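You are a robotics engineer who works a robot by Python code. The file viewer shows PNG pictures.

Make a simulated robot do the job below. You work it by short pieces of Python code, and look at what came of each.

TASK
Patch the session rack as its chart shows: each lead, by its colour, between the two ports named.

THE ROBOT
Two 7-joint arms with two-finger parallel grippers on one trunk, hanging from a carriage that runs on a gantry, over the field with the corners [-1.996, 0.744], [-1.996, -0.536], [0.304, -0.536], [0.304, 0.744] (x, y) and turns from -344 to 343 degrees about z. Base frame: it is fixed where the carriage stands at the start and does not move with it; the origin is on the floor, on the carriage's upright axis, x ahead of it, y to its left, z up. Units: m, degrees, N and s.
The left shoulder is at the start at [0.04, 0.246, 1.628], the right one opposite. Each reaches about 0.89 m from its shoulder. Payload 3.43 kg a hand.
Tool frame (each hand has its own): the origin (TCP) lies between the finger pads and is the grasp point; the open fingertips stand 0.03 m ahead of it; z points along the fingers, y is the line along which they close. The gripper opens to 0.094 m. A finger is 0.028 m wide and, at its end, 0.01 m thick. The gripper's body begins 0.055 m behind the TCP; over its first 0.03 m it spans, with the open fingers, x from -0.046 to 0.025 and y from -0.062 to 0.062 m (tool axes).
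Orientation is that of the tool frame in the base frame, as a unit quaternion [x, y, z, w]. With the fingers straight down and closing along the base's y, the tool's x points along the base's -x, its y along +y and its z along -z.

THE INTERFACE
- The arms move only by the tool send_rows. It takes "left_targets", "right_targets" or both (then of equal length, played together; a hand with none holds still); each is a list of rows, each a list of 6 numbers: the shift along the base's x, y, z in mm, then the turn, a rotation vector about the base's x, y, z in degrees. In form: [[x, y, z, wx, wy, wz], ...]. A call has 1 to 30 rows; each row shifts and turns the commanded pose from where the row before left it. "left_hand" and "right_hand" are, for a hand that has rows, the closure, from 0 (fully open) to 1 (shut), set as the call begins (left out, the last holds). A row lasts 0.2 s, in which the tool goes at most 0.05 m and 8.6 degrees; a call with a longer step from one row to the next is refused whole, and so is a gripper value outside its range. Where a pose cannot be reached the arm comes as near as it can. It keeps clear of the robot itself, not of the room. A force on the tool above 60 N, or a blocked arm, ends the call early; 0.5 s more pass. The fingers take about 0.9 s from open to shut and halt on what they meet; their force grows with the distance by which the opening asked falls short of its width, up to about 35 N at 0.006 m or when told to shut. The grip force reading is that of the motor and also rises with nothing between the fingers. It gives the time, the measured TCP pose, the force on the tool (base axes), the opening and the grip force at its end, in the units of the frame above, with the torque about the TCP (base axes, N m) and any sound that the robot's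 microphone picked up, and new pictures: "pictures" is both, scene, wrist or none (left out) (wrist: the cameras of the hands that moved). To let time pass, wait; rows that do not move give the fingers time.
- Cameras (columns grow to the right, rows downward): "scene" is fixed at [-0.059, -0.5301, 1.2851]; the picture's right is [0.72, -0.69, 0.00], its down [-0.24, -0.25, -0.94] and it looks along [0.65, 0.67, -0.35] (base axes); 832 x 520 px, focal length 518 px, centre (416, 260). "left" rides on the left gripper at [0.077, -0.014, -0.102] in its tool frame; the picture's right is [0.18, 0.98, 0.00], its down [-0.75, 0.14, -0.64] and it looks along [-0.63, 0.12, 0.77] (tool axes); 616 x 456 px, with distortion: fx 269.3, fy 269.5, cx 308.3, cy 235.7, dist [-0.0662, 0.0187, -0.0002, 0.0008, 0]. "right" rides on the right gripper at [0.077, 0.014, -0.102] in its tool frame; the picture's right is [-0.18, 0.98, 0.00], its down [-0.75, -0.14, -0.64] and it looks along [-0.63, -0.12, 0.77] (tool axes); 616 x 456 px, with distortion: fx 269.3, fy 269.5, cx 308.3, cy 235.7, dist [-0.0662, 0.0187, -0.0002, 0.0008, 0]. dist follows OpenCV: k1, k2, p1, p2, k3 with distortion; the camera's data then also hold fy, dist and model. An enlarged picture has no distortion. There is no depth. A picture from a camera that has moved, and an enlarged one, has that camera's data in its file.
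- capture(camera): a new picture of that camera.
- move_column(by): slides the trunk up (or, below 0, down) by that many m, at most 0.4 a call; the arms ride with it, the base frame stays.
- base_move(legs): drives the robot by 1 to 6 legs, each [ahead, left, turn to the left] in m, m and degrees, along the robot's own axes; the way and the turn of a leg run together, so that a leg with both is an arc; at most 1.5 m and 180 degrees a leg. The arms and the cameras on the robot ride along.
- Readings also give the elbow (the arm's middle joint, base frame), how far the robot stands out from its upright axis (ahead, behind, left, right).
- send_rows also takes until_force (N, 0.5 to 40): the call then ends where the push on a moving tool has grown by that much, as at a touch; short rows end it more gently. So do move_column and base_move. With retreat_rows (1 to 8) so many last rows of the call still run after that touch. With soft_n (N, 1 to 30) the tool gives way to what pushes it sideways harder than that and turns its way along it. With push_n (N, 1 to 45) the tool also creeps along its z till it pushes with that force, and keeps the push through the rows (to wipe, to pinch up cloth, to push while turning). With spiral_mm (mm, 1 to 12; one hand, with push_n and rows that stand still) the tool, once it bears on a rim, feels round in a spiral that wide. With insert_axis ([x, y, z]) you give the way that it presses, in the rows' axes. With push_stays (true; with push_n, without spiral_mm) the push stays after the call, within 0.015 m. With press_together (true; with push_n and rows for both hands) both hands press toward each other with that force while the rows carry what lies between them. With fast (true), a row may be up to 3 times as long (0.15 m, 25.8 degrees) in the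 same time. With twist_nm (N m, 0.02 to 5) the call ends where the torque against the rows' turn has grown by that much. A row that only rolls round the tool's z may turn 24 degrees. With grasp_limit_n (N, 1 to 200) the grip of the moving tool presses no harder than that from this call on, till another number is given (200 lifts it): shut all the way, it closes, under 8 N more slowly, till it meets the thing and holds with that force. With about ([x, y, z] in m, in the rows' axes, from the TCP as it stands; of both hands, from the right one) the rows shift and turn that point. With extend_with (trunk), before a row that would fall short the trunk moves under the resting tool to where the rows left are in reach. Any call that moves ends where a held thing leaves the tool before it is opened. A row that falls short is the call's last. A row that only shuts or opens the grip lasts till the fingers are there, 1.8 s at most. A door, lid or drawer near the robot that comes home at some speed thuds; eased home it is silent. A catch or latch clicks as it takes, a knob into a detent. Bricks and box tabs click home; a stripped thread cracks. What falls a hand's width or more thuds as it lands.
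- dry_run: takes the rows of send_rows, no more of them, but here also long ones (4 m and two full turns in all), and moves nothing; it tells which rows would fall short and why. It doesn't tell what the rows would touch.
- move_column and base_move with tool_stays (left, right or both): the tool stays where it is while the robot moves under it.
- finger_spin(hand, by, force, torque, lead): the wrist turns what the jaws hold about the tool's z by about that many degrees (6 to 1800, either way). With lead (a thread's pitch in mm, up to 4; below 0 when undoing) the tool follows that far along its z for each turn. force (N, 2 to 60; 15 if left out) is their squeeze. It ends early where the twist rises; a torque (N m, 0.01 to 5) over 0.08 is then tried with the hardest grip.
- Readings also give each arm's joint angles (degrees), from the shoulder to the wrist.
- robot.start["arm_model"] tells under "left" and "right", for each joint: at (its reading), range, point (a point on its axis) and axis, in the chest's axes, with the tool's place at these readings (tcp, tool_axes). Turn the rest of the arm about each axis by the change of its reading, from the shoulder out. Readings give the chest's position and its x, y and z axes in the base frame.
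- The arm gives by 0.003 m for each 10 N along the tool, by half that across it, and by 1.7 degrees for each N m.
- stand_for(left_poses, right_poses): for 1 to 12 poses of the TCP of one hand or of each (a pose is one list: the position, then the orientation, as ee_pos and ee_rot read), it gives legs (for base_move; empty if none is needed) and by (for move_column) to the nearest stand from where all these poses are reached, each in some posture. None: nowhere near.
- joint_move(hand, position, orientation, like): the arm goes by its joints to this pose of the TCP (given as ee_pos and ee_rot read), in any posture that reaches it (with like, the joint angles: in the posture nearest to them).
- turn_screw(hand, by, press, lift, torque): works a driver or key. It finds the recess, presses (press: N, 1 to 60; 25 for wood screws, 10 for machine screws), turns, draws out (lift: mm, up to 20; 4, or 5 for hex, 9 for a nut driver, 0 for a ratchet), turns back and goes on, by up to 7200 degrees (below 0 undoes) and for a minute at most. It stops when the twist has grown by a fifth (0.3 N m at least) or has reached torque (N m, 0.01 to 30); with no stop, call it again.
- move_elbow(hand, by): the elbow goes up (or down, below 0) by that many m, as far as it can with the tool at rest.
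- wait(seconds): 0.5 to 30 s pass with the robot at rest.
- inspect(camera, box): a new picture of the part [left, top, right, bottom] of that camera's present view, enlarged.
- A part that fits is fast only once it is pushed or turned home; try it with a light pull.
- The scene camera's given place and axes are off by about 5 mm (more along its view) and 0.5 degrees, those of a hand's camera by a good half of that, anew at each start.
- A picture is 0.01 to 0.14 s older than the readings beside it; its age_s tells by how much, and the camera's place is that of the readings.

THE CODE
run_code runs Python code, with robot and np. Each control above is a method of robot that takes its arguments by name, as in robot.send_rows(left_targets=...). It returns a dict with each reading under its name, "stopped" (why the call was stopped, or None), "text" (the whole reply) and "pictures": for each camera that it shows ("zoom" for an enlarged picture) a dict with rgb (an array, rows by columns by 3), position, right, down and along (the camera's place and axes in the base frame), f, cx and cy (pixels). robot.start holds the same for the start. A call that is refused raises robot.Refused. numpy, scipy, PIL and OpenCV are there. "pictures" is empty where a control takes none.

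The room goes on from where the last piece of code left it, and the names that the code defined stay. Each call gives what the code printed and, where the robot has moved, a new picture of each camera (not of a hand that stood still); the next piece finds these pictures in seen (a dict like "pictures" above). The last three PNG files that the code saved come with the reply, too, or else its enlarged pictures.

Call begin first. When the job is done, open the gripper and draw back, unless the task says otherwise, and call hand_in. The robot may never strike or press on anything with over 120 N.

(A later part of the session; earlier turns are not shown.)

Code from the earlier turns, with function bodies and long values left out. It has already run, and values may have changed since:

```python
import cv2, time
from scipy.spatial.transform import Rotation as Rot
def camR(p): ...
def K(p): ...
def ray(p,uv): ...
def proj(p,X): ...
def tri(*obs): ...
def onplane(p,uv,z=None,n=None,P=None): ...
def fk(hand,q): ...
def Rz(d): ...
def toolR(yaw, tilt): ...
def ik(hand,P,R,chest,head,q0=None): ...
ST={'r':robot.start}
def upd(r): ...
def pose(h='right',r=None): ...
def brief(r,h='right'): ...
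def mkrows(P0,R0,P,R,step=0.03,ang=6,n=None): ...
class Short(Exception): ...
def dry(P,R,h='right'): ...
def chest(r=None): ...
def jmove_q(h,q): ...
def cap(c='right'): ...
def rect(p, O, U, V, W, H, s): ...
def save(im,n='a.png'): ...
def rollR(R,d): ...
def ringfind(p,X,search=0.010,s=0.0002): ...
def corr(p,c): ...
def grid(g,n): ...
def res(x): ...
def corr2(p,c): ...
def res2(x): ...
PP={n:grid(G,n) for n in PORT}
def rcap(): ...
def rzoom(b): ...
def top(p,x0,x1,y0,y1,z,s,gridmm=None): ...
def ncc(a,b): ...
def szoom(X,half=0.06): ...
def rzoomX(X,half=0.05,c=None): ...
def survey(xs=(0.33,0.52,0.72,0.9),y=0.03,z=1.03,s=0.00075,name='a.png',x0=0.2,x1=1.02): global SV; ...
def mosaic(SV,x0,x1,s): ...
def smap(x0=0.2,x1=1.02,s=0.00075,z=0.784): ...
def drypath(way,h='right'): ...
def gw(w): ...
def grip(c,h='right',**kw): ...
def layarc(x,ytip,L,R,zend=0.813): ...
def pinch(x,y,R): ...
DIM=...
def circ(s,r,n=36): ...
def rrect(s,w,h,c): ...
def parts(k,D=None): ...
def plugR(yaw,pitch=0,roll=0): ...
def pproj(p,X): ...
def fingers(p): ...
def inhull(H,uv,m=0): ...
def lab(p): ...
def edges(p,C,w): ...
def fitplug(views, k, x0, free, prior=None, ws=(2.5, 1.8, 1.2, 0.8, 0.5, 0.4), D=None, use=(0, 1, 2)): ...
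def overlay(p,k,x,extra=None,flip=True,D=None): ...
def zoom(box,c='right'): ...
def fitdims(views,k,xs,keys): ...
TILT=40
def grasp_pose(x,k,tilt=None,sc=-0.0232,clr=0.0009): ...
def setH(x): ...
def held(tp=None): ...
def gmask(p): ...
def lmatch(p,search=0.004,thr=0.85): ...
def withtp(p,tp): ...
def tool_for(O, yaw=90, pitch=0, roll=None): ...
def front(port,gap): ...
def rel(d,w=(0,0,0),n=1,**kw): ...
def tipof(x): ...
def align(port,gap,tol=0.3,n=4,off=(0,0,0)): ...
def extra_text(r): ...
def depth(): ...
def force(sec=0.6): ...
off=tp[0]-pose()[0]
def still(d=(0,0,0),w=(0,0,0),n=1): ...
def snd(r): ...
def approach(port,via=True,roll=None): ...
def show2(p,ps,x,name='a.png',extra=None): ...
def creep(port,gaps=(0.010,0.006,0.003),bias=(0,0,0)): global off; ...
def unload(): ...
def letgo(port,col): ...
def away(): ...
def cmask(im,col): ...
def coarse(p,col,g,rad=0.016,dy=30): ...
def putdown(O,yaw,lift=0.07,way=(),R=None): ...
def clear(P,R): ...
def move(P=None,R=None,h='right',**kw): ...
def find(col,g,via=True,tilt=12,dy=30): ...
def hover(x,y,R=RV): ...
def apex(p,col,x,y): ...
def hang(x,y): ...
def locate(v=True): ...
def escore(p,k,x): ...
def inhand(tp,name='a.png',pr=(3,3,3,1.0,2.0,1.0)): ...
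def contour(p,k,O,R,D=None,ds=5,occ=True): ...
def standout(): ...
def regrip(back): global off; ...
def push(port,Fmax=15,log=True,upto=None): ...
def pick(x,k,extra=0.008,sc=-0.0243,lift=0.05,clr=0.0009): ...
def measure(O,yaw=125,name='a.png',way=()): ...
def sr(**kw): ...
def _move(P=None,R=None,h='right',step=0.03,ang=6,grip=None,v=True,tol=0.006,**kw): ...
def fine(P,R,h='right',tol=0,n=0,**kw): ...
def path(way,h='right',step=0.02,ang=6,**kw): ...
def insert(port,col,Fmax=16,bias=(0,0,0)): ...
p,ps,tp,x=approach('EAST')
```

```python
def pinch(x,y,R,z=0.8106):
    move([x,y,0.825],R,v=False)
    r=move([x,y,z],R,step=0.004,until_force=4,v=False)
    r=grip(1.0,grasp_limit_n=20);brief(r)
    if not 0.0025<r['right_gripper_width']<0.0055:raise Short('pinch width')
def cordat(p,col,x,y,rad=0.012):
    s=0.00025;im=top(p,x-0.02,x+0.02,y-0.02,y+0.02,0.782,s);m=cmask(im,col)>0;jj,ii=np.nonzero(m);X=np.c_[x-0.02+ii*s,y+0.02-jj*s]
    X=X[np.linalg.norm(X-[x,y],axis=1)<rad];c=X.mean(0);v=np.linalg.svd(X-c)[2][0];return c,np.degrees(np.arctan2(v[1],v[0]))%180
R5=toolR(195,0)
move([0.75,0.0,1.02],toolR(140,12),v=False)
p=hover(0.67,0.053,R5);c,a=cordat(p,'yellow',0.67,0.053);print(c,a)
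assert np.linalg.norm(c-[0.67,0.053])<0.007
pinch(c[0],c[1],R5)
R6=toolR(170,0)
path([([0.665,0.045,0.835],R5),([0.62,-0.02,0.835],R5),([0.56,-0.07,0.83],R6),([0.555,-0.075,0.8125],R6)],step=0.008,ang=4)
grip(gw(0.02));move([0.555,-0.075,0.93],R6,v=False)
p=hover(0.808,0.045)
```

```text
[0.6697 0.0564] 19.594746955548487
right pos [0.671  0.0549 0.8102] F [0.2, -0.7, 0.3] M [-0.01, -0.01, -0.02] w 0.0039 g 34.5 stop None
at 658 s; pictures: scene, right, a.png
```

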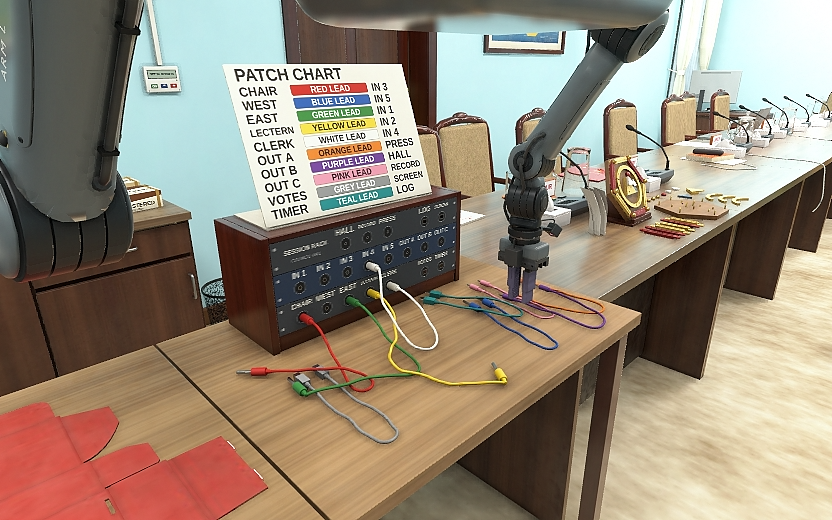

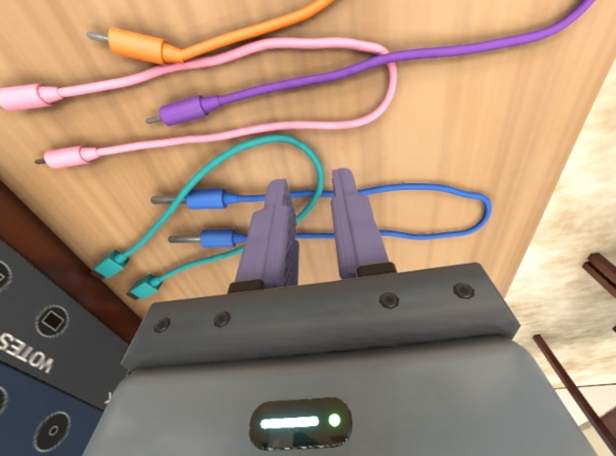

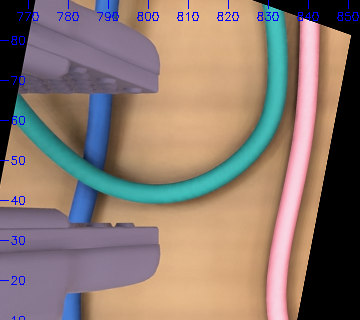

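```python
R5=toolR(186,0)
pinch(0.810,0.047,R5)
path([([0.812,0.05,0.85],R5),([0.868,0.095,0.86],toolR(210,0)),([0.905,0.155,0.855],toolR(235,0)),([0.915,0.19,0.85],toolR(250,0)),([0.915,0.19,0.826],toolR(250,0))],step=0.008,ang=4)
grip(gw(0.02));move([0.915,0.19,0.93],toolR(250,0),v=False)
move([0.88,0.05,1.02],toolR(170,5),v=False);move([0.85,0.0,1.02],toolR(130,12),v=False);away();save(smap())
```

```text
right pos [0.8094 0.0464 0.8092] F [0.0, -0.3, 0.1] M [0.0, 0.01, 0.04] w 0.0044 g 22.0 stop None
clock: 669.6
left_ee_pos: [-0.0838, 0.4466, 1.2695]
left_ee_rot: [0.67, -0.511, -0.429, -0.326]
left_contact_force: [0.5, 0.2, 0.3]
left_moment: [0.04, 0.03, -0.01]
left_gripper_width: 0.094
left_grasp_force: 0.1
left_joint angles: [23.9, 7.0, 7.4, 97.2, 9.4, -56.8, -1.9]
left_elbow: [0.0131, -0.0361, 1.1846]
right_ee_pos: [0.9117, 0.1864, 0.8493]
right_ee_rot: [0.823, 0.568, 0.002, -0.002]
right_contact_force: [0.1, 0.1, -0.2]
right_moment: [0.03, 0.01, -0.01]
right_gripper_width: 0.0044
right_grasp_force: 21.5
right_joint angles: [50.6, 33.7, -146.1, 13.4, -10.9, 43.7, -34.2]
right_elbow: [0.7261, -0.0121, 1.2721]
right hand out of reach, approached as far as the arm can: row 30 (row 30: joint 3 at its end (1 is at the shoulder); short by 0.005 m and 0.0 degrees)
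right joints allow a turn about the tool's z of: [210.0, -140.0]
trunk travel left (down, up): [-0.632, 0.149]
robot x, y, heading: [0.3004, -0.2512, 88.5]
stands out: [0.735, 0.094, 0.463, 0.667]
chest position: [0.2977, -0.2503, 1.4791]
chest axes: [[0.0262, 0.9997, 0.0], [-0.9997, 0.0262, 0.0], [0.0, 0.0, 1.0]]
Traceback (most recent call last):
  File "code63", line 4, in <module>
    path([([0.812,0.05,0.85],R5),([0.868,0.095,0.86],toolR(210,0)),([0.905,0.155,0.855],toolR(235,0)),([0.915,0.19,0.85],toolR(250,0)),([0.915,0.19,0.826],toolR(250,0))],step=0.008,ang=4)
    ~~~~^^^^^^^^^^^^^^^^^^^^^^^^^^^^^^^^^^^^^^^^^^^^^^^^^^^^^^^^^^^^^^^^^^^^^^^^^^^^^^^^^^^^^^^^^^^^^^^^^^^^^^^^^^^^^^^^^^^^^^^^^^^^^^^^^^^^^^^^^^^^^^^^^^^^^^^^^^^^^^^^^^^^^^^^^^^^^^^^^^^
  File "code56", line 37, in path
    print(r['text']);raise Short()
                     ^^^^^^^^^^^^^
Short
at 670 s; pictures: scene, right
```

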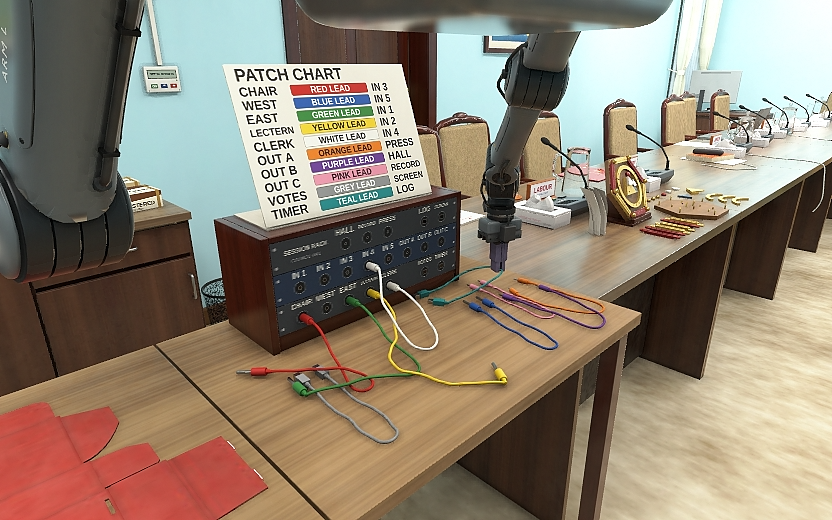

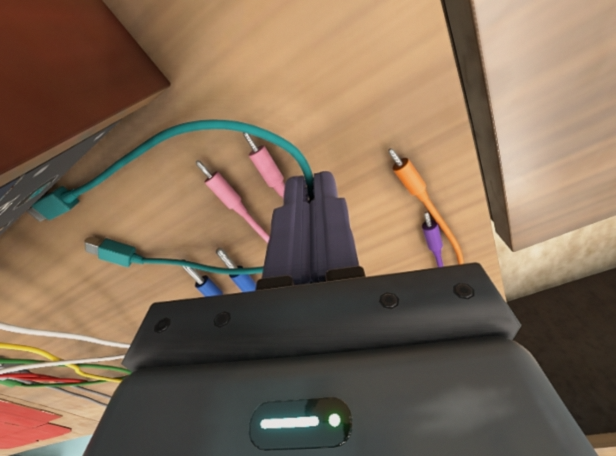

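```python
r=upd(robot.move_column(by=-0.024));brief(r);ST['C']=pose()
grip(gw(0.02));move([0.905,0.18,0.93],toolR(250,0),v=False)
move([0.88,0.05,1.0],toolR(170,5),v=False);move([0.85,0.0,1.02],toolR(130,12),v=False);away();save(smap())
print(ST['r']['right_joint angles'],chest()[0])
```

```text
right pos [0.9132 0.1849 0.8254] F [0.2, -0.8, -0.1] M [0.02, -0.02, -0.03] w 0.0044 g 22.0 stop None
[78.7, 114.1, -119.1, 123.2, -27.3, -15.3, 84.0] [ 0.2964 -0.2504  1.4534]
at 679 s; pictures: scene, right, left, a.png
```

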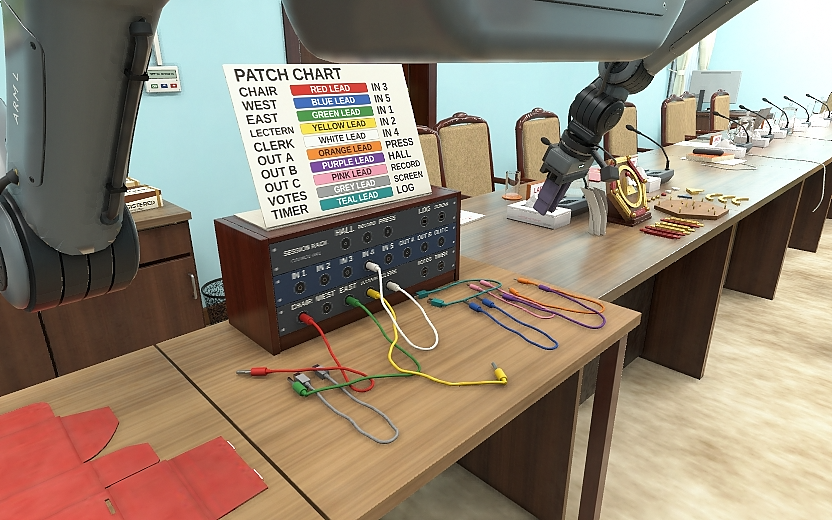

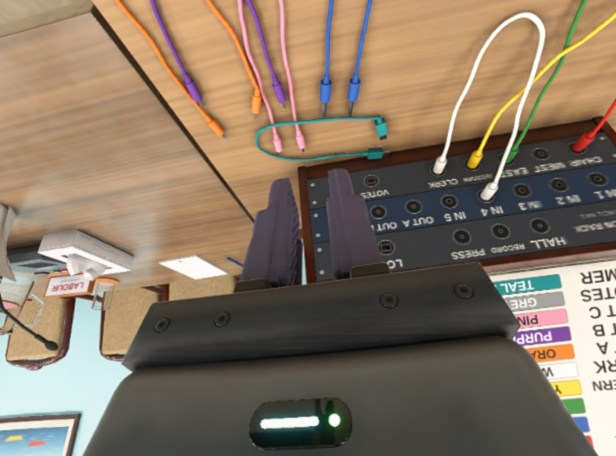

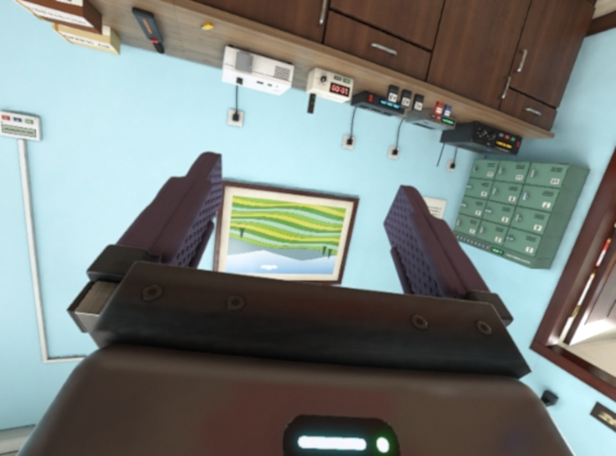

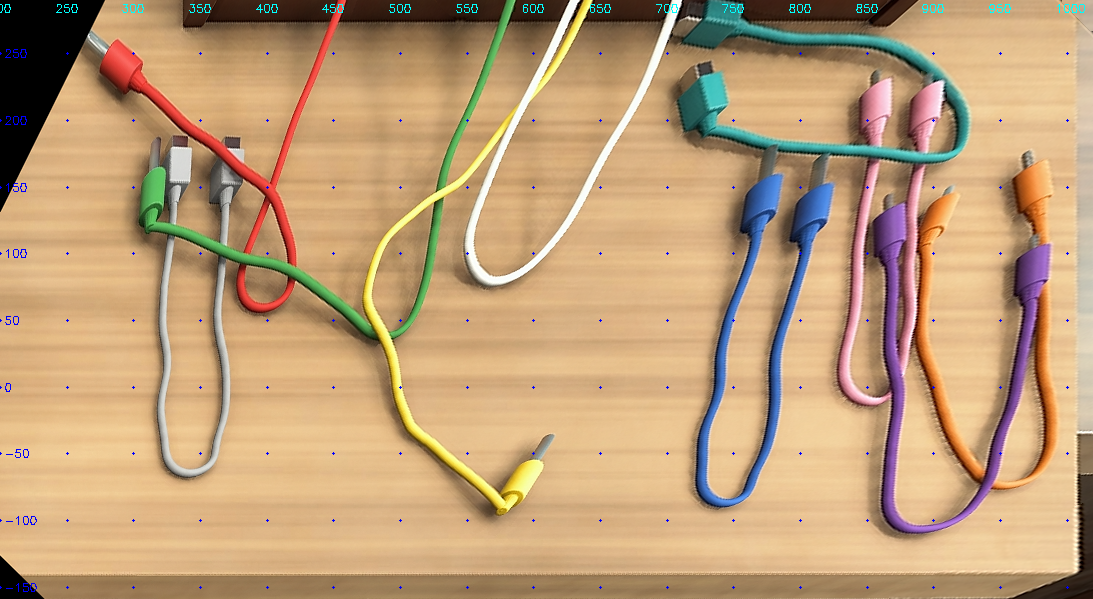

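```python
x=find('blue',[0.767,0.146,80])
pick(x,'L',sc=-0.026,lift=0.002)
P,R=pose();path([(P+[0,-0.015,0.004],R),(P+[0,-0.03,0.06],R)],step=0.008)
x=measure([0.47,0.13,0.885],yaw=118,way=[tool_for([0.68,0.09,0.90],100),tool_for([0.56,0.09,0.90],110)])
p,ps,tp,x=approach('WEST');show2(p,ps,x,'b.png',[PP['WEST']])
```

```text
blue coarse [ 0.767   0.1465 80.    ] 0.89 fit [ 0.7668  0.1453 80.2425] 0.0
refit d [0.4 0.5 0. ] 0.2 0.12
off [ 0.5  0.9 -0.5] w 0.0133 34.8
loc [11, 0, 4] [-1.84  0.32  0.  ] [ 0.05 -0.07 -0.09] 0.12
inhand los -6.0 d(a,l,u) [-5.5 -0.1  1.8] dang [0.2 0.3 0. ] 0.02 165
H [-9.4 -0.3 38.1] [23.1 -0.3  8.8] [ 0.2 -0.3  0. ]
loc [5, 2, 0] [-0.39 -0.69  0.62] [-0.04 -0.03 -0.05] 0.06
at 699 s; pictures: scene, right, a.png, b.png
```

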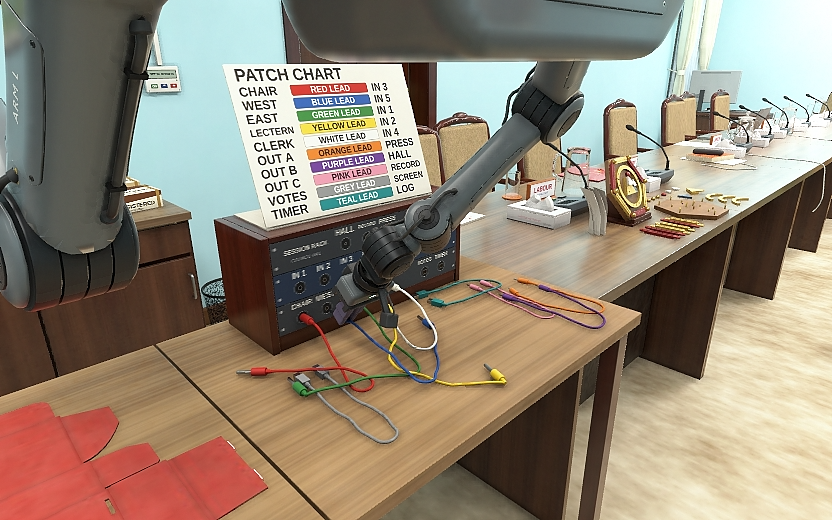

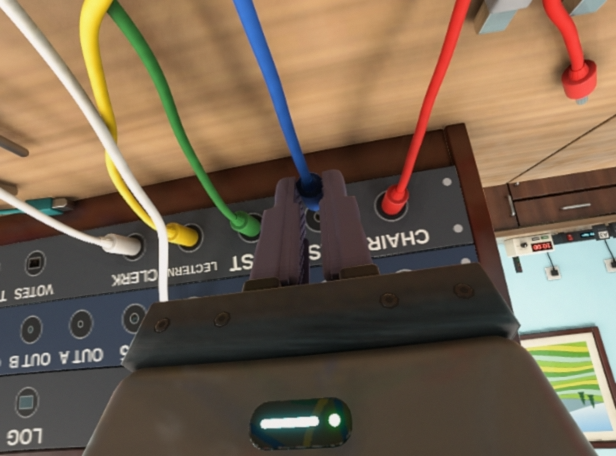

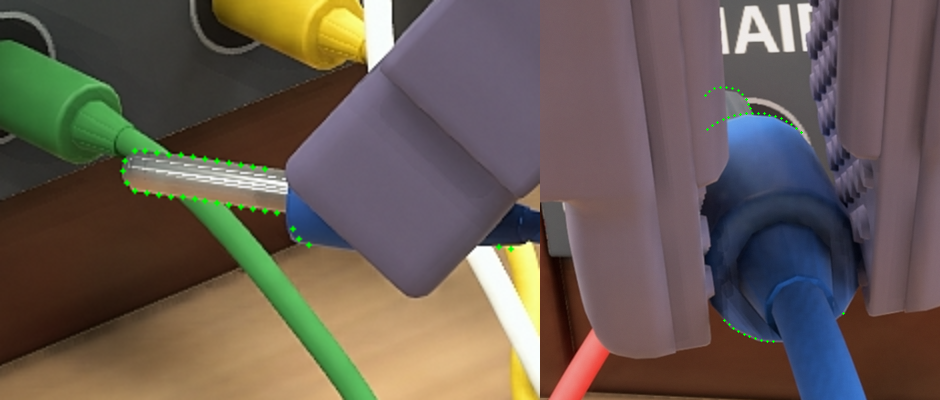

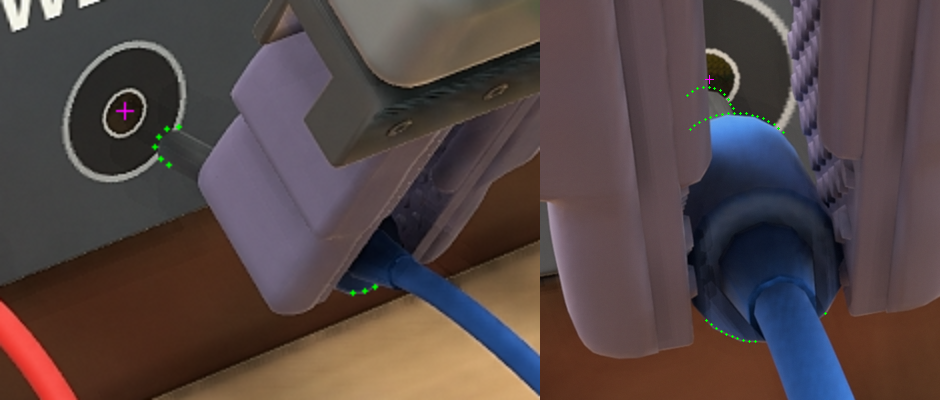

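```python
if insert('WEST','blue'):
    away();save(smap(),'b.png')
```

```text
pre [0.16 2.45 1.12] [89.7  0.1  0.1]
entry [ 1.1  0.2 -0.4] [-0.2 -3.3  1.3]
on the rim
at 705 s; pictures: scene, right, 875_zoom.png, 876_zoom.png, 877_zoom.png
```

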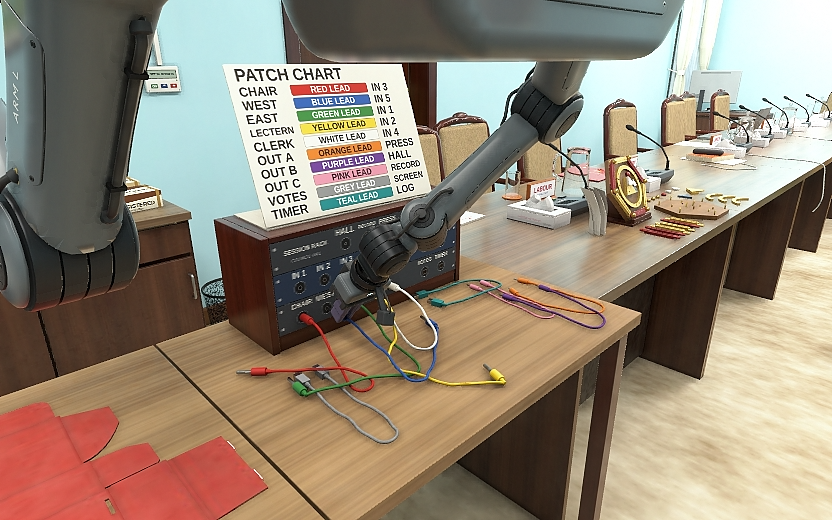

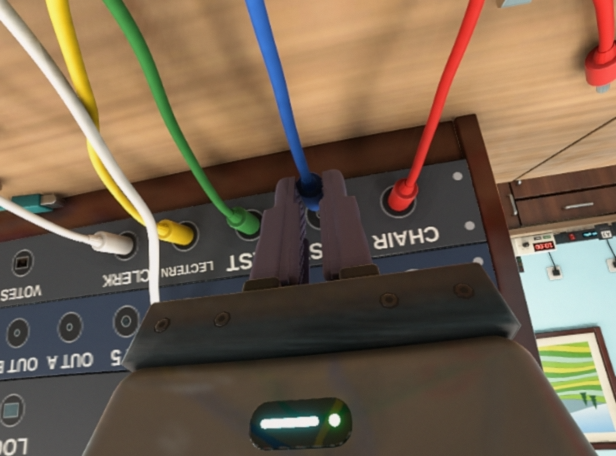

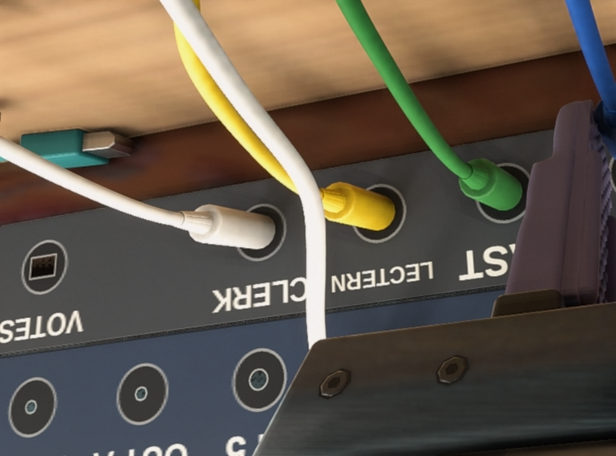

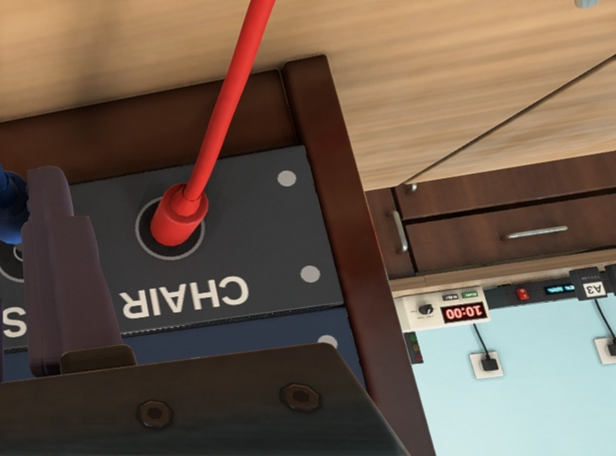

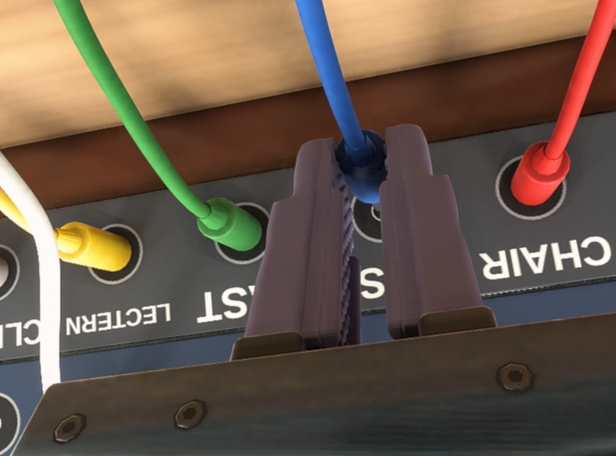

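```python
def enter(port,bias=(0,0,0),tries=4):
    global off
    e=creep(port,gaps=(0.006,0.003) if ST.get('again') else (0.010,0.006,0.003),bias=bias);ST['again']=False
    r=rel([0.7*e[0],e[1]+3.5,0.7*e[2]],n=6,until_force=4)
    for i in range(tries):
        r,F,M=still();tp=locate(v=False);off=tp[0]-pose()[0];d=depth();print('entry',d.round(1),F)
        if d[1]>2.0:return True
        e=np.array(bias)-d
        if F[1]>-1.5:rel([0.5*e[0],2.5,0.5*e[2]],n=3,until_force=4);continue
        rel([e[0]+0.15*F[0],0.45*F[1]+0.3,e[2]+0.15*F[2]],n=2);rel([0,3.0,0],n=4,until_force=4)
    rel([0,-7,0],n=3);print('on the rim');ST['again']=True;return False
def insert(port,col,Fmax=17,bias=(0,0,0)):
    save(np.zeros((4,4,3),np.uint8),'c.png')
    if not enter(port,bias):return False
    L=DIM[ST['k']]['ls']*1000;so=standout();snap=False
    if so<21.5:
        upto=L-(21.5-so)-2;snap,F=push(port,Fmax if so>17 else 11,upto=upto)
        if depth()[1]<upto-2.5:print('stuck early');unload();return False
        if not snap:regrip(24.5-so)
    if not snap:snap,F=push(port,Fmax)
    if not snap:print('no snap');unload();return False
    unload();letgo(port,col);return True
ST['again']=True
if insert('WEST','blue'):
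    away();save(smap(),'b.png')
```

```text
pre [0.1  3.41 0.61] [89.8  0.1  0.1]
loc [2, 2, 0] [-0.37 -0.3   0.14] [-0.   -0.08 -0.  ] 0.01
entry [-0.3  4.2  0.7] [-0.3 -0.9 -0.7]
(5.7, 0, -1, 2) (8.6, 1, -2, -2) (10.1, 1, -3, -1) (12.2, 1, -4, -1) (15.9, 0, -2, -1) (17.1, 1, -7, 2) (18.7, 2, -7, -1) (18.5, 1, -10, 2) (18.9, 0, -10, 1) (18.6, 2, -12, 0) (21.4, 0, -9, -2) (23.0, 1, -10, -1) (24.2, 0, -9, -2) (28.2, -1, -9, 2, 'heard: snap') (28.9, 0, -9, -1) (29.1, 0, -11, 1) (29.2, 0, -14, 2)
blue WEST seat mm [-0.4  0.5  0.2] [90.   0.2]
at 737 s; pictures: scene, right, c.png, b.png
```

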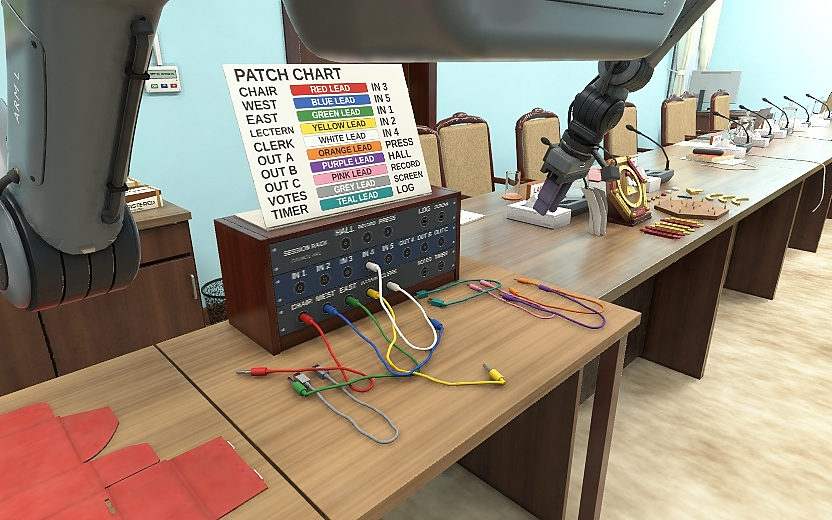

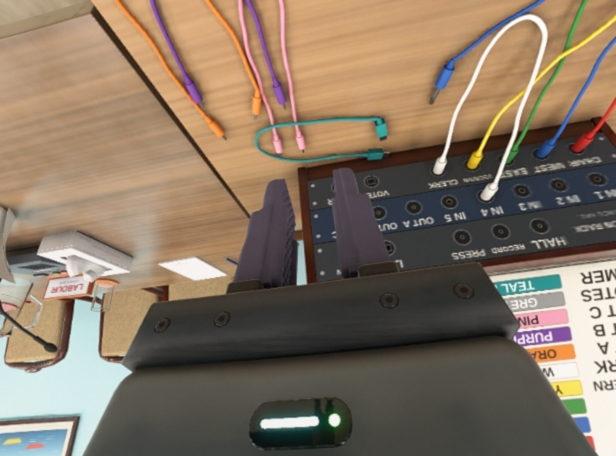

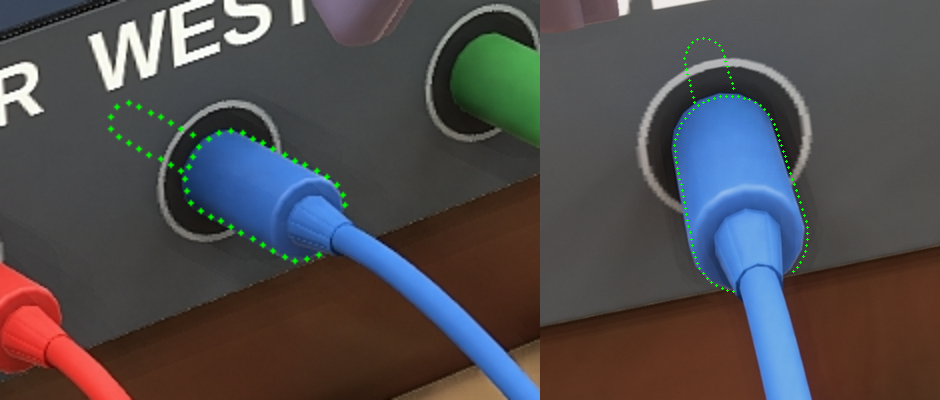

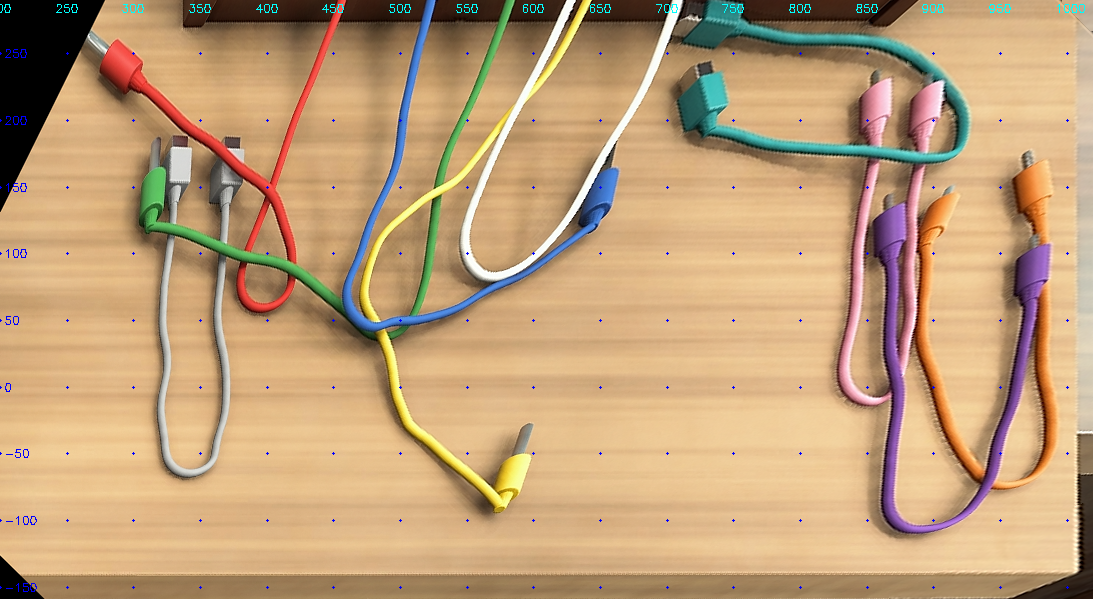

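```python
x=find('blue',[0.651,0.153,80])
p=rzoomX(x[:3],0.12);save(top(p,0.58,0.70,0.07,0.20,0.785,0.0003,20),'b.png')
```

```text
blue coarse [ 0.6455  0.1515 77.    ] 0.9 fit [ 0.6448  0.1499 77.6145] 0.08
at 740 s; pictures: scene, right, a.png, b.png
```

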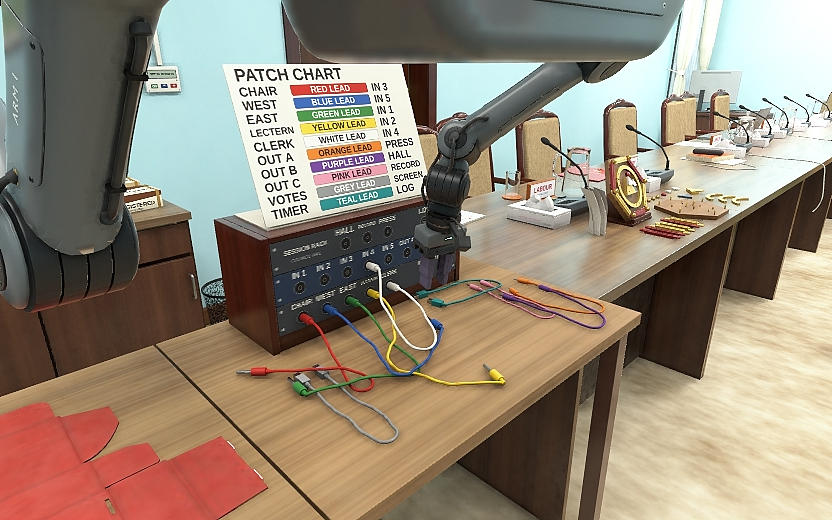

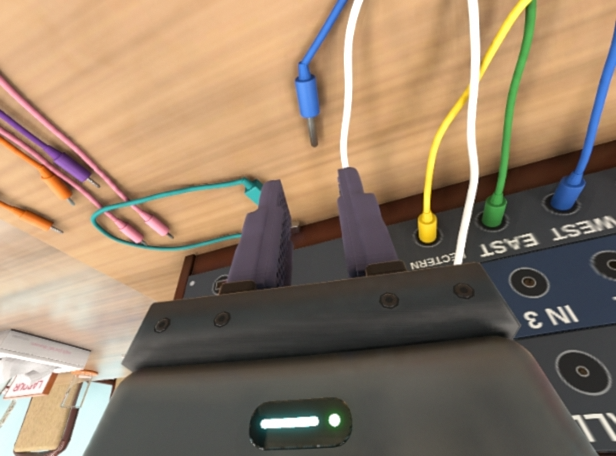

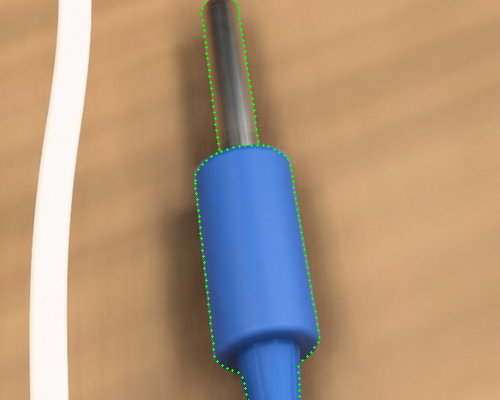

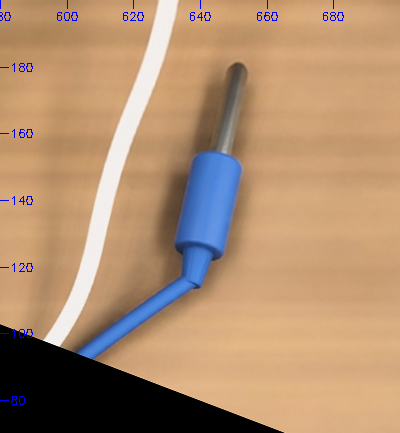

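```python
pick(x,'L',sc=-0.0255,lift=0.08)
x=measure([0.66,0.14,0.875],yaw=120)
p,ps,tp,x=approach('IN5');show2(p,ps,x,'b.png',[PP['IN5']])
```

```text
refit d [ 2.5 -1.   0. ] 0.2 0.09
off [-0.9 -0.5  1.3] w 0.0137 34.8
loc [12, 7, 9] [-1.32  0.48  0.62] [-0.18 -0.1  -0.01] 0.04
inhand los -7.0 d(a,l,u) [-5.2 -1.2  2.1] dang [-0.1  0.3  0. ] 0.02 177
H [-6.8 -1.4 37.9] [21.  -1.4  7.3] [-0.1 -0.3  0. ]
loc [14, 12, 8] [-0.59  0.58 -0.14] [-0.06 -0.07 -0.03] 0.04
at 753 s; pictures: scene, right, a.png, b.png
```

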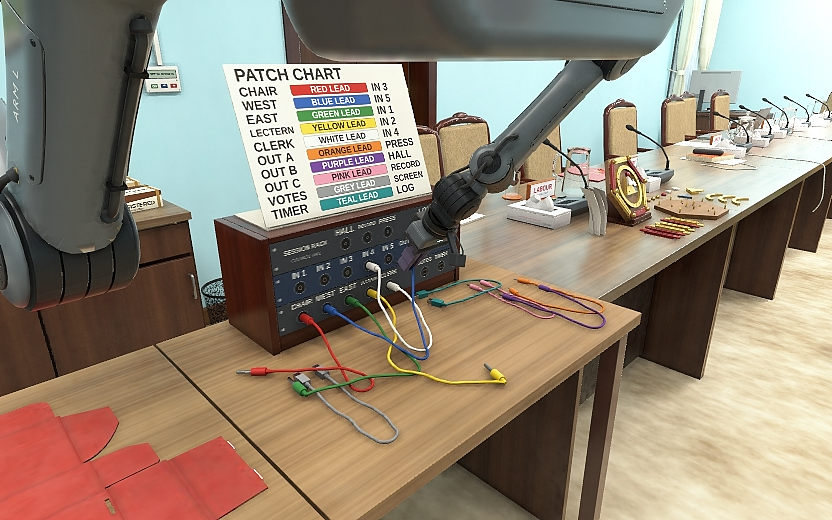

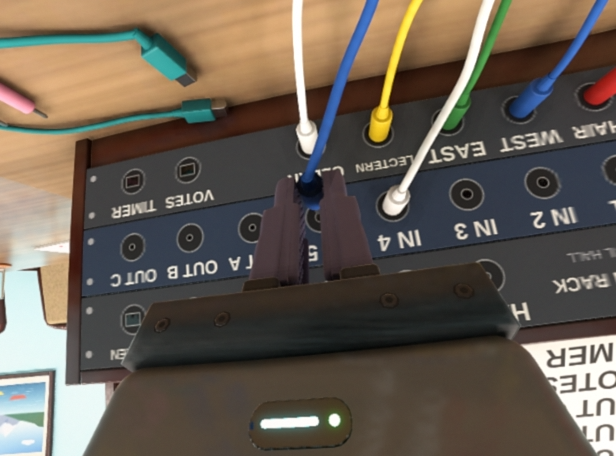

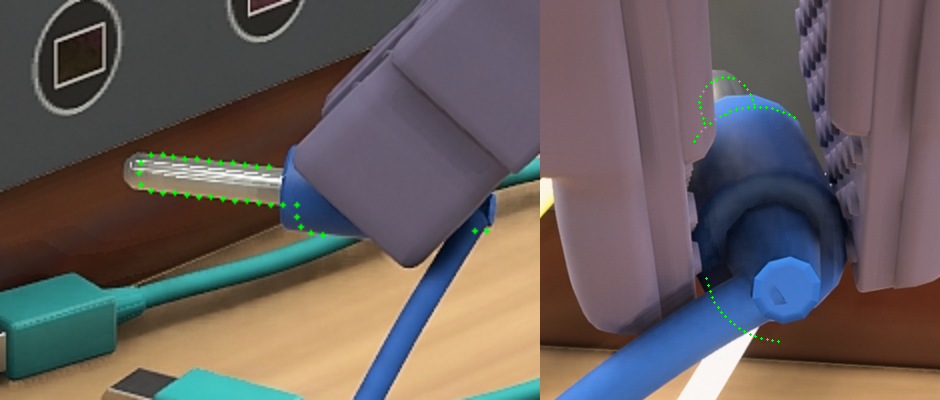

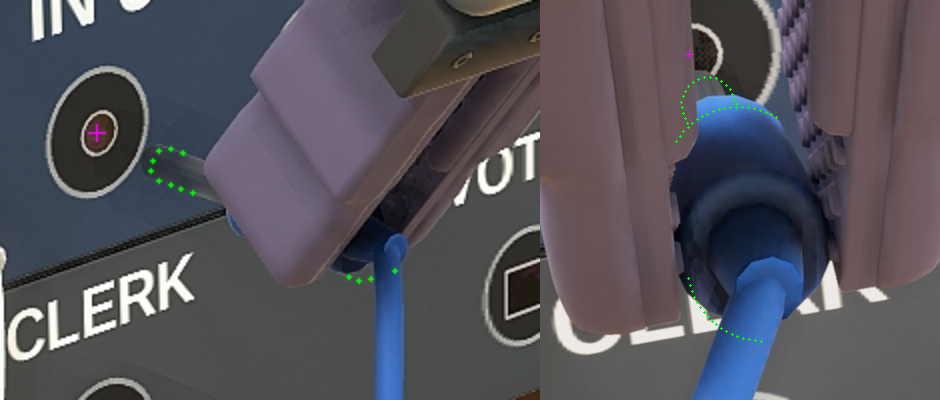

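```python
def nominalH(so,h=0.0073):
    T=toolR(0,TILT);return (T.T@np.array([so,-0.0003,h])+[0.014,0,0.03],T.T)
def gsearch(views,k,x,A=0.007,U=0.003,PT=7.5):
    R=plugR(*x[3:]);cand=np.array([(a,u,t) for a in np.arange(-A,A+1e-6,0.0006) for u in np.arange(-U,U+1e-6,0.0004) for t in np.arange(-PT,PT+0.01,1.25)])
    tot=np.zeros(len(cand));piv=np.array([-0.02,0,0])
    for p in views:
        ppm=p['f']/np.linalg.norm(x[:3]-p['position'])/1000
        C=contour(p,k,x[:3],R,ds=max(2.5,0.7*ppm));X=np.array([c[0] for c in C])-piv;n=np.array([c[2] for c in C])
        if p['cam']!='scene':
            D=DIM[k];keep=abs(X[:,1])<D.get('w',D['r'])*0.62;X=X[keep];n=n[keep]
        c,s=np.cos(np.radians(cand[:,2]))[:,None],np.sin(np.radians(cand[:,2]))[:,None]
        Y=np.stack([X[:,0]*c-X[:,2]*s+cand[:,:1],X[:,1]+0*c,X[:,0]*s+X[:,2]*c+cand[:,1:2]],-1)+piv
        uv=pproj(p,Y.reshape(-1,3)@R.T+x[:3]).reshape(len(cand),-1,2);L=lab(p);h=max(1.3,0.3*ppm)
        g=lambda q:cv2.remap(L,q[...,0].astype(np.float32),q[...,1].astype(np.float32),cv2.INTER_LINEAR,borderMode=cv2.BORDER_REPLICATE)
        m=np.minimum(np.linalg.norm(g(uv+n*h)-g(uv-n*h),axis=-1),14)
        if p['cam']=='scene':
            w=np.where(abs(n@(lambda v:v/np.linalg.norm(v))(np.diff(pproj(p,np.array([x[:3],x[:3]+R[:,0]*0.01])),axis=0)[0]))>0.7,3.,1.)
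        else:w=np.ones(len(n))
        tot+=(m*w).sum(1)/w.sum()
    i=tot.argmax();a,u,t=cand[i];R2=R@plugR(0,t);O=x[:3]+R@(piv+[a,0,u])-R2@piv;e=Rot.from_matrix(R2).as_euler('ZYX',degrees=True)
    return np.r_[O,e[0],-e[1],e[2]],tot[i]
def inhand(tp,name='a.png',pr=(3,3,3,0.7,2.0,1.0)):
    k=ST['k'];x=held(tp);p=withtp(rzoomX(x[:3]-plugR(*x[3:])[:,0]*0.008,0.03),tp);ps=szoom(x[:3],0.07);ps['tp']=tp
    x0,sc=gsearch([p,ps],k,x);x0,sc=gsearch([p,ps],k,x0,A=0.0018,U=0.0012,PT=2.5)
    x1,e,n=fitplug([p,ps],k,x0,[0,1,2,3,4],prior=pr,ws=(0.7,0.5,0.4))
    P,Rt=tp;ST['H']=(Rt.T@(x1[:3]-P),Rt.T@plugR(*x1[3:]));print('inhand score',round(sc,1),round(e,2),'H',(toolR(0,TILT)@(ST['H'][0]-[0.014,0,0.03])*1000).round(1),Rot.from_matrix(toolR(0,TILT)@ST['H'][1]).as_euler('ZYX',degrees=True).round(1))
    show2(p,ps,x1,name);return x1
def pick(x,k,extra=0.008,sc=-0.0255,lift=0.05,clr=0.0009):
    D=DIM[k];w=2*D.get('w',D['r'])+extra
    P,R=grasp_pose(x,k,None,sc,clr)
    move(P+[0,0,0.06],R,v=False,grip=gw(w));move(P+[0,0,0.022],R,v=False)
    p=rzoomX(x[:3],0.035);x1,e,n=fitplug([p],k,x,[0,1,3],ws=(1.8,1.2,0.8,0.5),use=(0,1))
    Rp=plugR(x[3]);d=Rp.T@(x1[:3]-x[:3]);print('refit d',(d*1000).round(1),round(x1[3]-x[3],1),round(e,2))
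    if abs(d[1])>0.004 or abs(d[0])>0.006 or abs(x1[3]-x[3])>5:save(overlay(p,k,x1));raise Short('refit far')
    x1[:3]=x[:3]+Rp@np.array([0.2*d[0],0.7*d[1],0])
    P,R=grasp_pose(x1,k,None,sc,clr);move(P+[0,0,0.012],R,v=False)
    r=move(P,R,step=0.003,until_force=3,v=False)
    if r['stopped'] and pose()[0][2]>P[2]+0.002:print('early touch',pose()[0][2]-P[2]);raise Short()
    if not r['stopped'] and pose()[0][2]>P[2]+0.0007:r=rel([0,0,-1.2],n=2,until_force=3)
    o=(pose()[0]-P)*1000
    r=grip(1.0,grasp_limit_n=200);r=grip(1.0);print('off',o.round(1),'w',r['right_gripper_width'],r['right_grasp_force'])
    if abs(r['right_gripper_width']+0.0014-2*D.get('w',D['r']))>0.002:raise Short('odd width')
    ST['H']=nominalH(-sc-0.0022,D['r']);ST['k']=k
    move(ST['C'][0]+[0,0,lift],step=0.012,v=False)
ST['H']=nominalH(0.0233)
x=measure([0.66,0.15,0.875],yaw=120,way=[(ST['C'][0]+[0,-0.04,0],ST['C'][1])])
p,ps,tp,x=approach('IN5');show2(p,ps,x,'b.png',[PP['IN5']])
```

```text
loc [13, 7, 8] [ 0.06 -0.17  0.2 ] [-0.12 -0.11 -0.06] 0.04
inhand score 20.3 0.02 H [23.8 -0.4  7.6] [-1.   0.4  0. ]
loc [14, 12, 8] [-1.11  0.52 -0.33] [-0.07 -0.    0.15] 0.03
at 759 s; pictures: scene, a.png, b.png
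```

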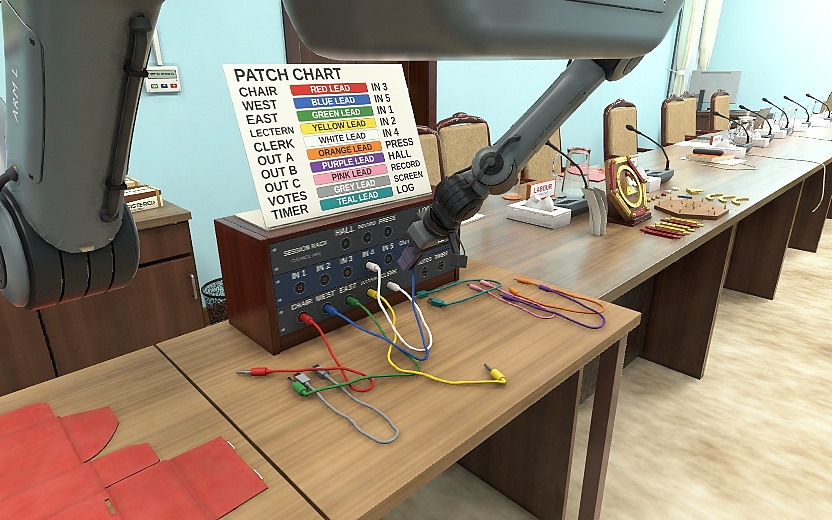

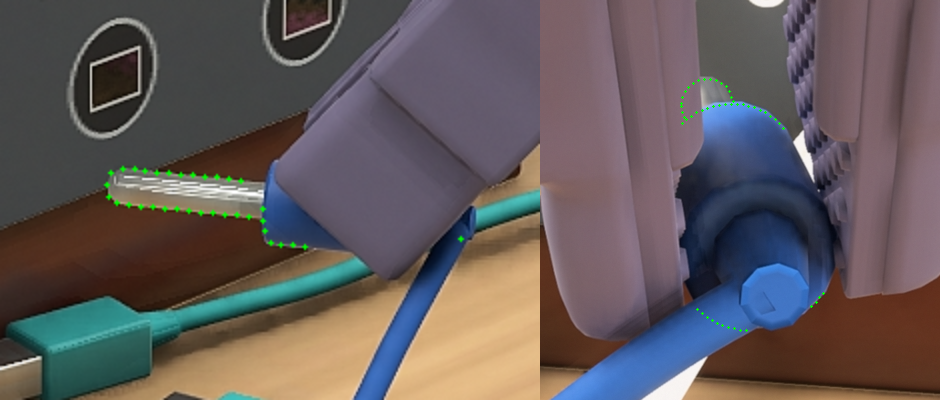

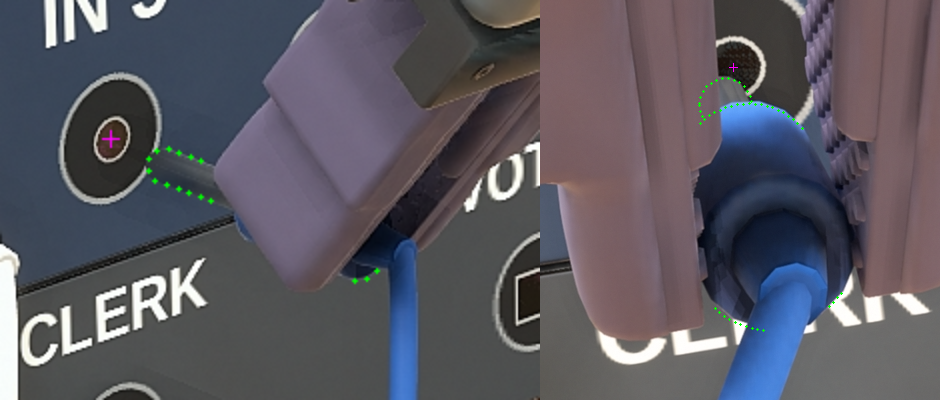

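```python
if insert('IN5','blue'):
    move([0.63,0.08,1.0],toolR(90,25),v=False)
    x=find('yellow',[0.584,-0.056,68])
    p=rzoomX(x[:3],0.12);save(top(p,0.52,0.63,-0.12,-0.01,0.785,0.0003,20),'b.png')
```

```text
pre [ 0.59  3.1  -0.63] [90.2 -0.2  0.1]
entry [0.5 2.9 0. ] [-0.8 -1.2 -0.8]
(6.9, -1, 0, 0) (8.5, -1, 0, 0) (10.9, -1, -3, 2) (12.3, -1, -6, 1) (15.0, 0, -2, 1) (18.5, 1, -4, 0) (18.5, 1, -7, 2) (18.7, 0, -8, 1) (18.3, 0, -9, -1) (18.7, 0, -11, -1) (19.8, 0, -12, 2) (22.4, 1, -10, -1) (25.1, 0, -9, -1) (25.5, 1, -9, -1) (28.3, 0, -9, -1) (29.3, 0, -9, -1, 'heard: snap') (29.7, 0, -10, 0) (30.5, 0, -13, 0)
blue IN5 seat mm [0.1 0.5 0.1] [90.4  0.1]
yellow coarse [ 0.5825 -0.0605 71.    ] 0.36 fit [ 0.5824 -0.0599 71.6664] 0.08
at 795 s; pictures: scene, right, c.png, a.png, b.png
```

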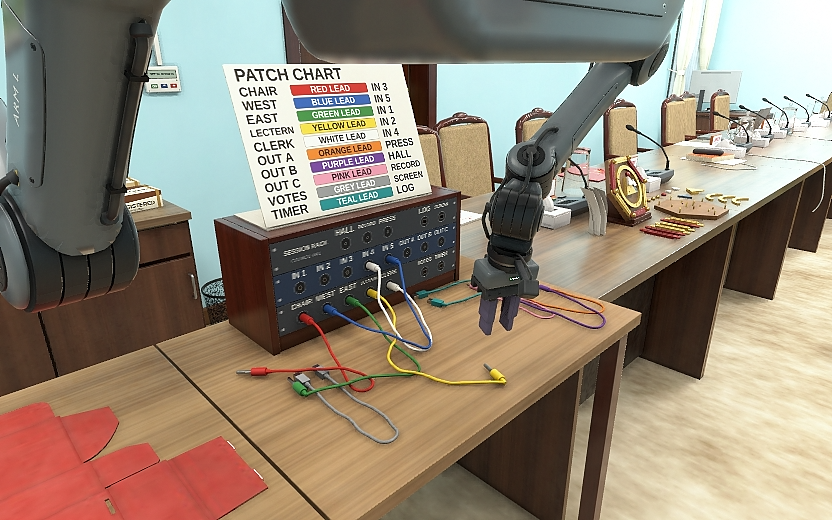

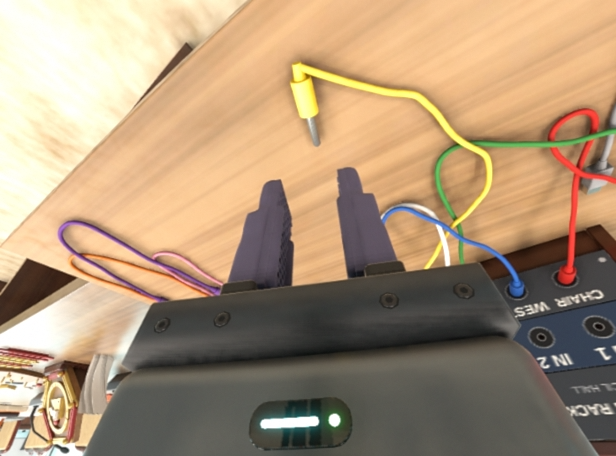

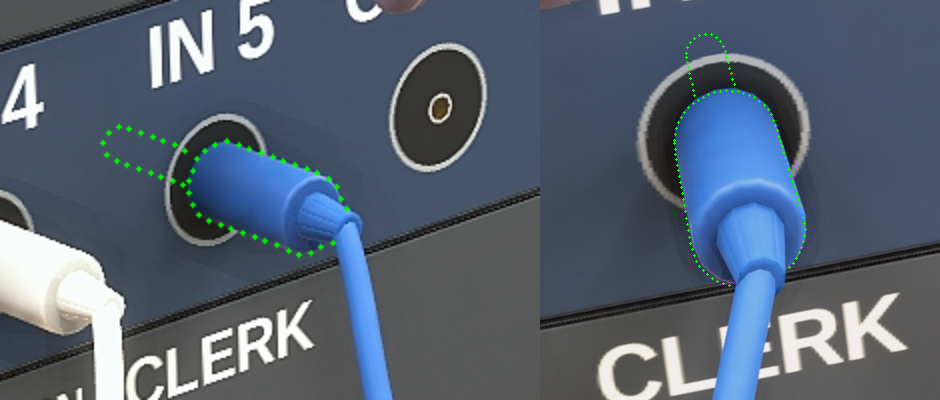

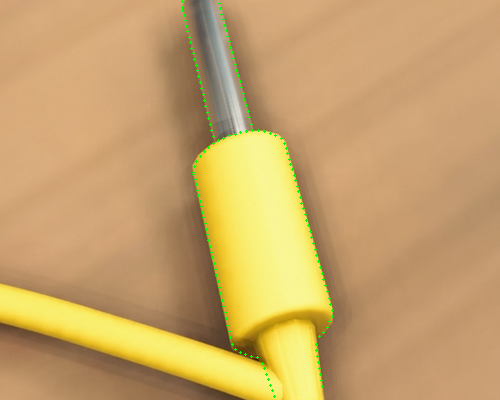

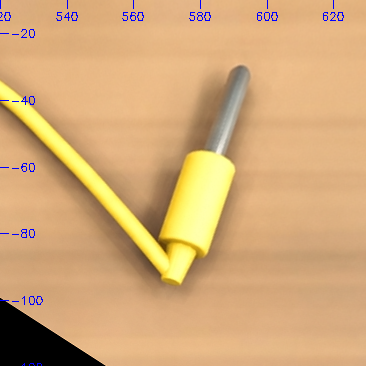

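```python
P,R=grasp_pose(x,'L',sc=-0.0145)
if drypath([(P+[0,0,0.06],R),(P,R),(P+[0,0,0.09],R),([0.5,0.1,0.93],toolR(118,40))]):
    pick(x,'L',sc=-0.0145,lift=0.10)
    x=measure([0.46,0.12,0.90],yaw=118)
    p,ps,tp,x=approach('IN2');show2(p,ps,x,'b.png',[PP['IN2']])
```

```text
5 every row is in reach
refit d [-1.2 -0.4  0. ] 0.1 0.06
off [-0.5 -0.  -1. ] w 0.0134 35.0
loc [9, 0, 4] [-1.56 -0.55  0.01] [ 0.04 -0.08  0.06] 0.03
inhand score 22.0 0.01 H [13.4 -0.3  8. ] [ 0. -0. -0.]
loc [20, 8, 9] [-0.41  0.14  0.89] [ 0.05 -0.1  -0.14] 0.1
at 810 s; pictures: scene, right, a.png, b.png
```

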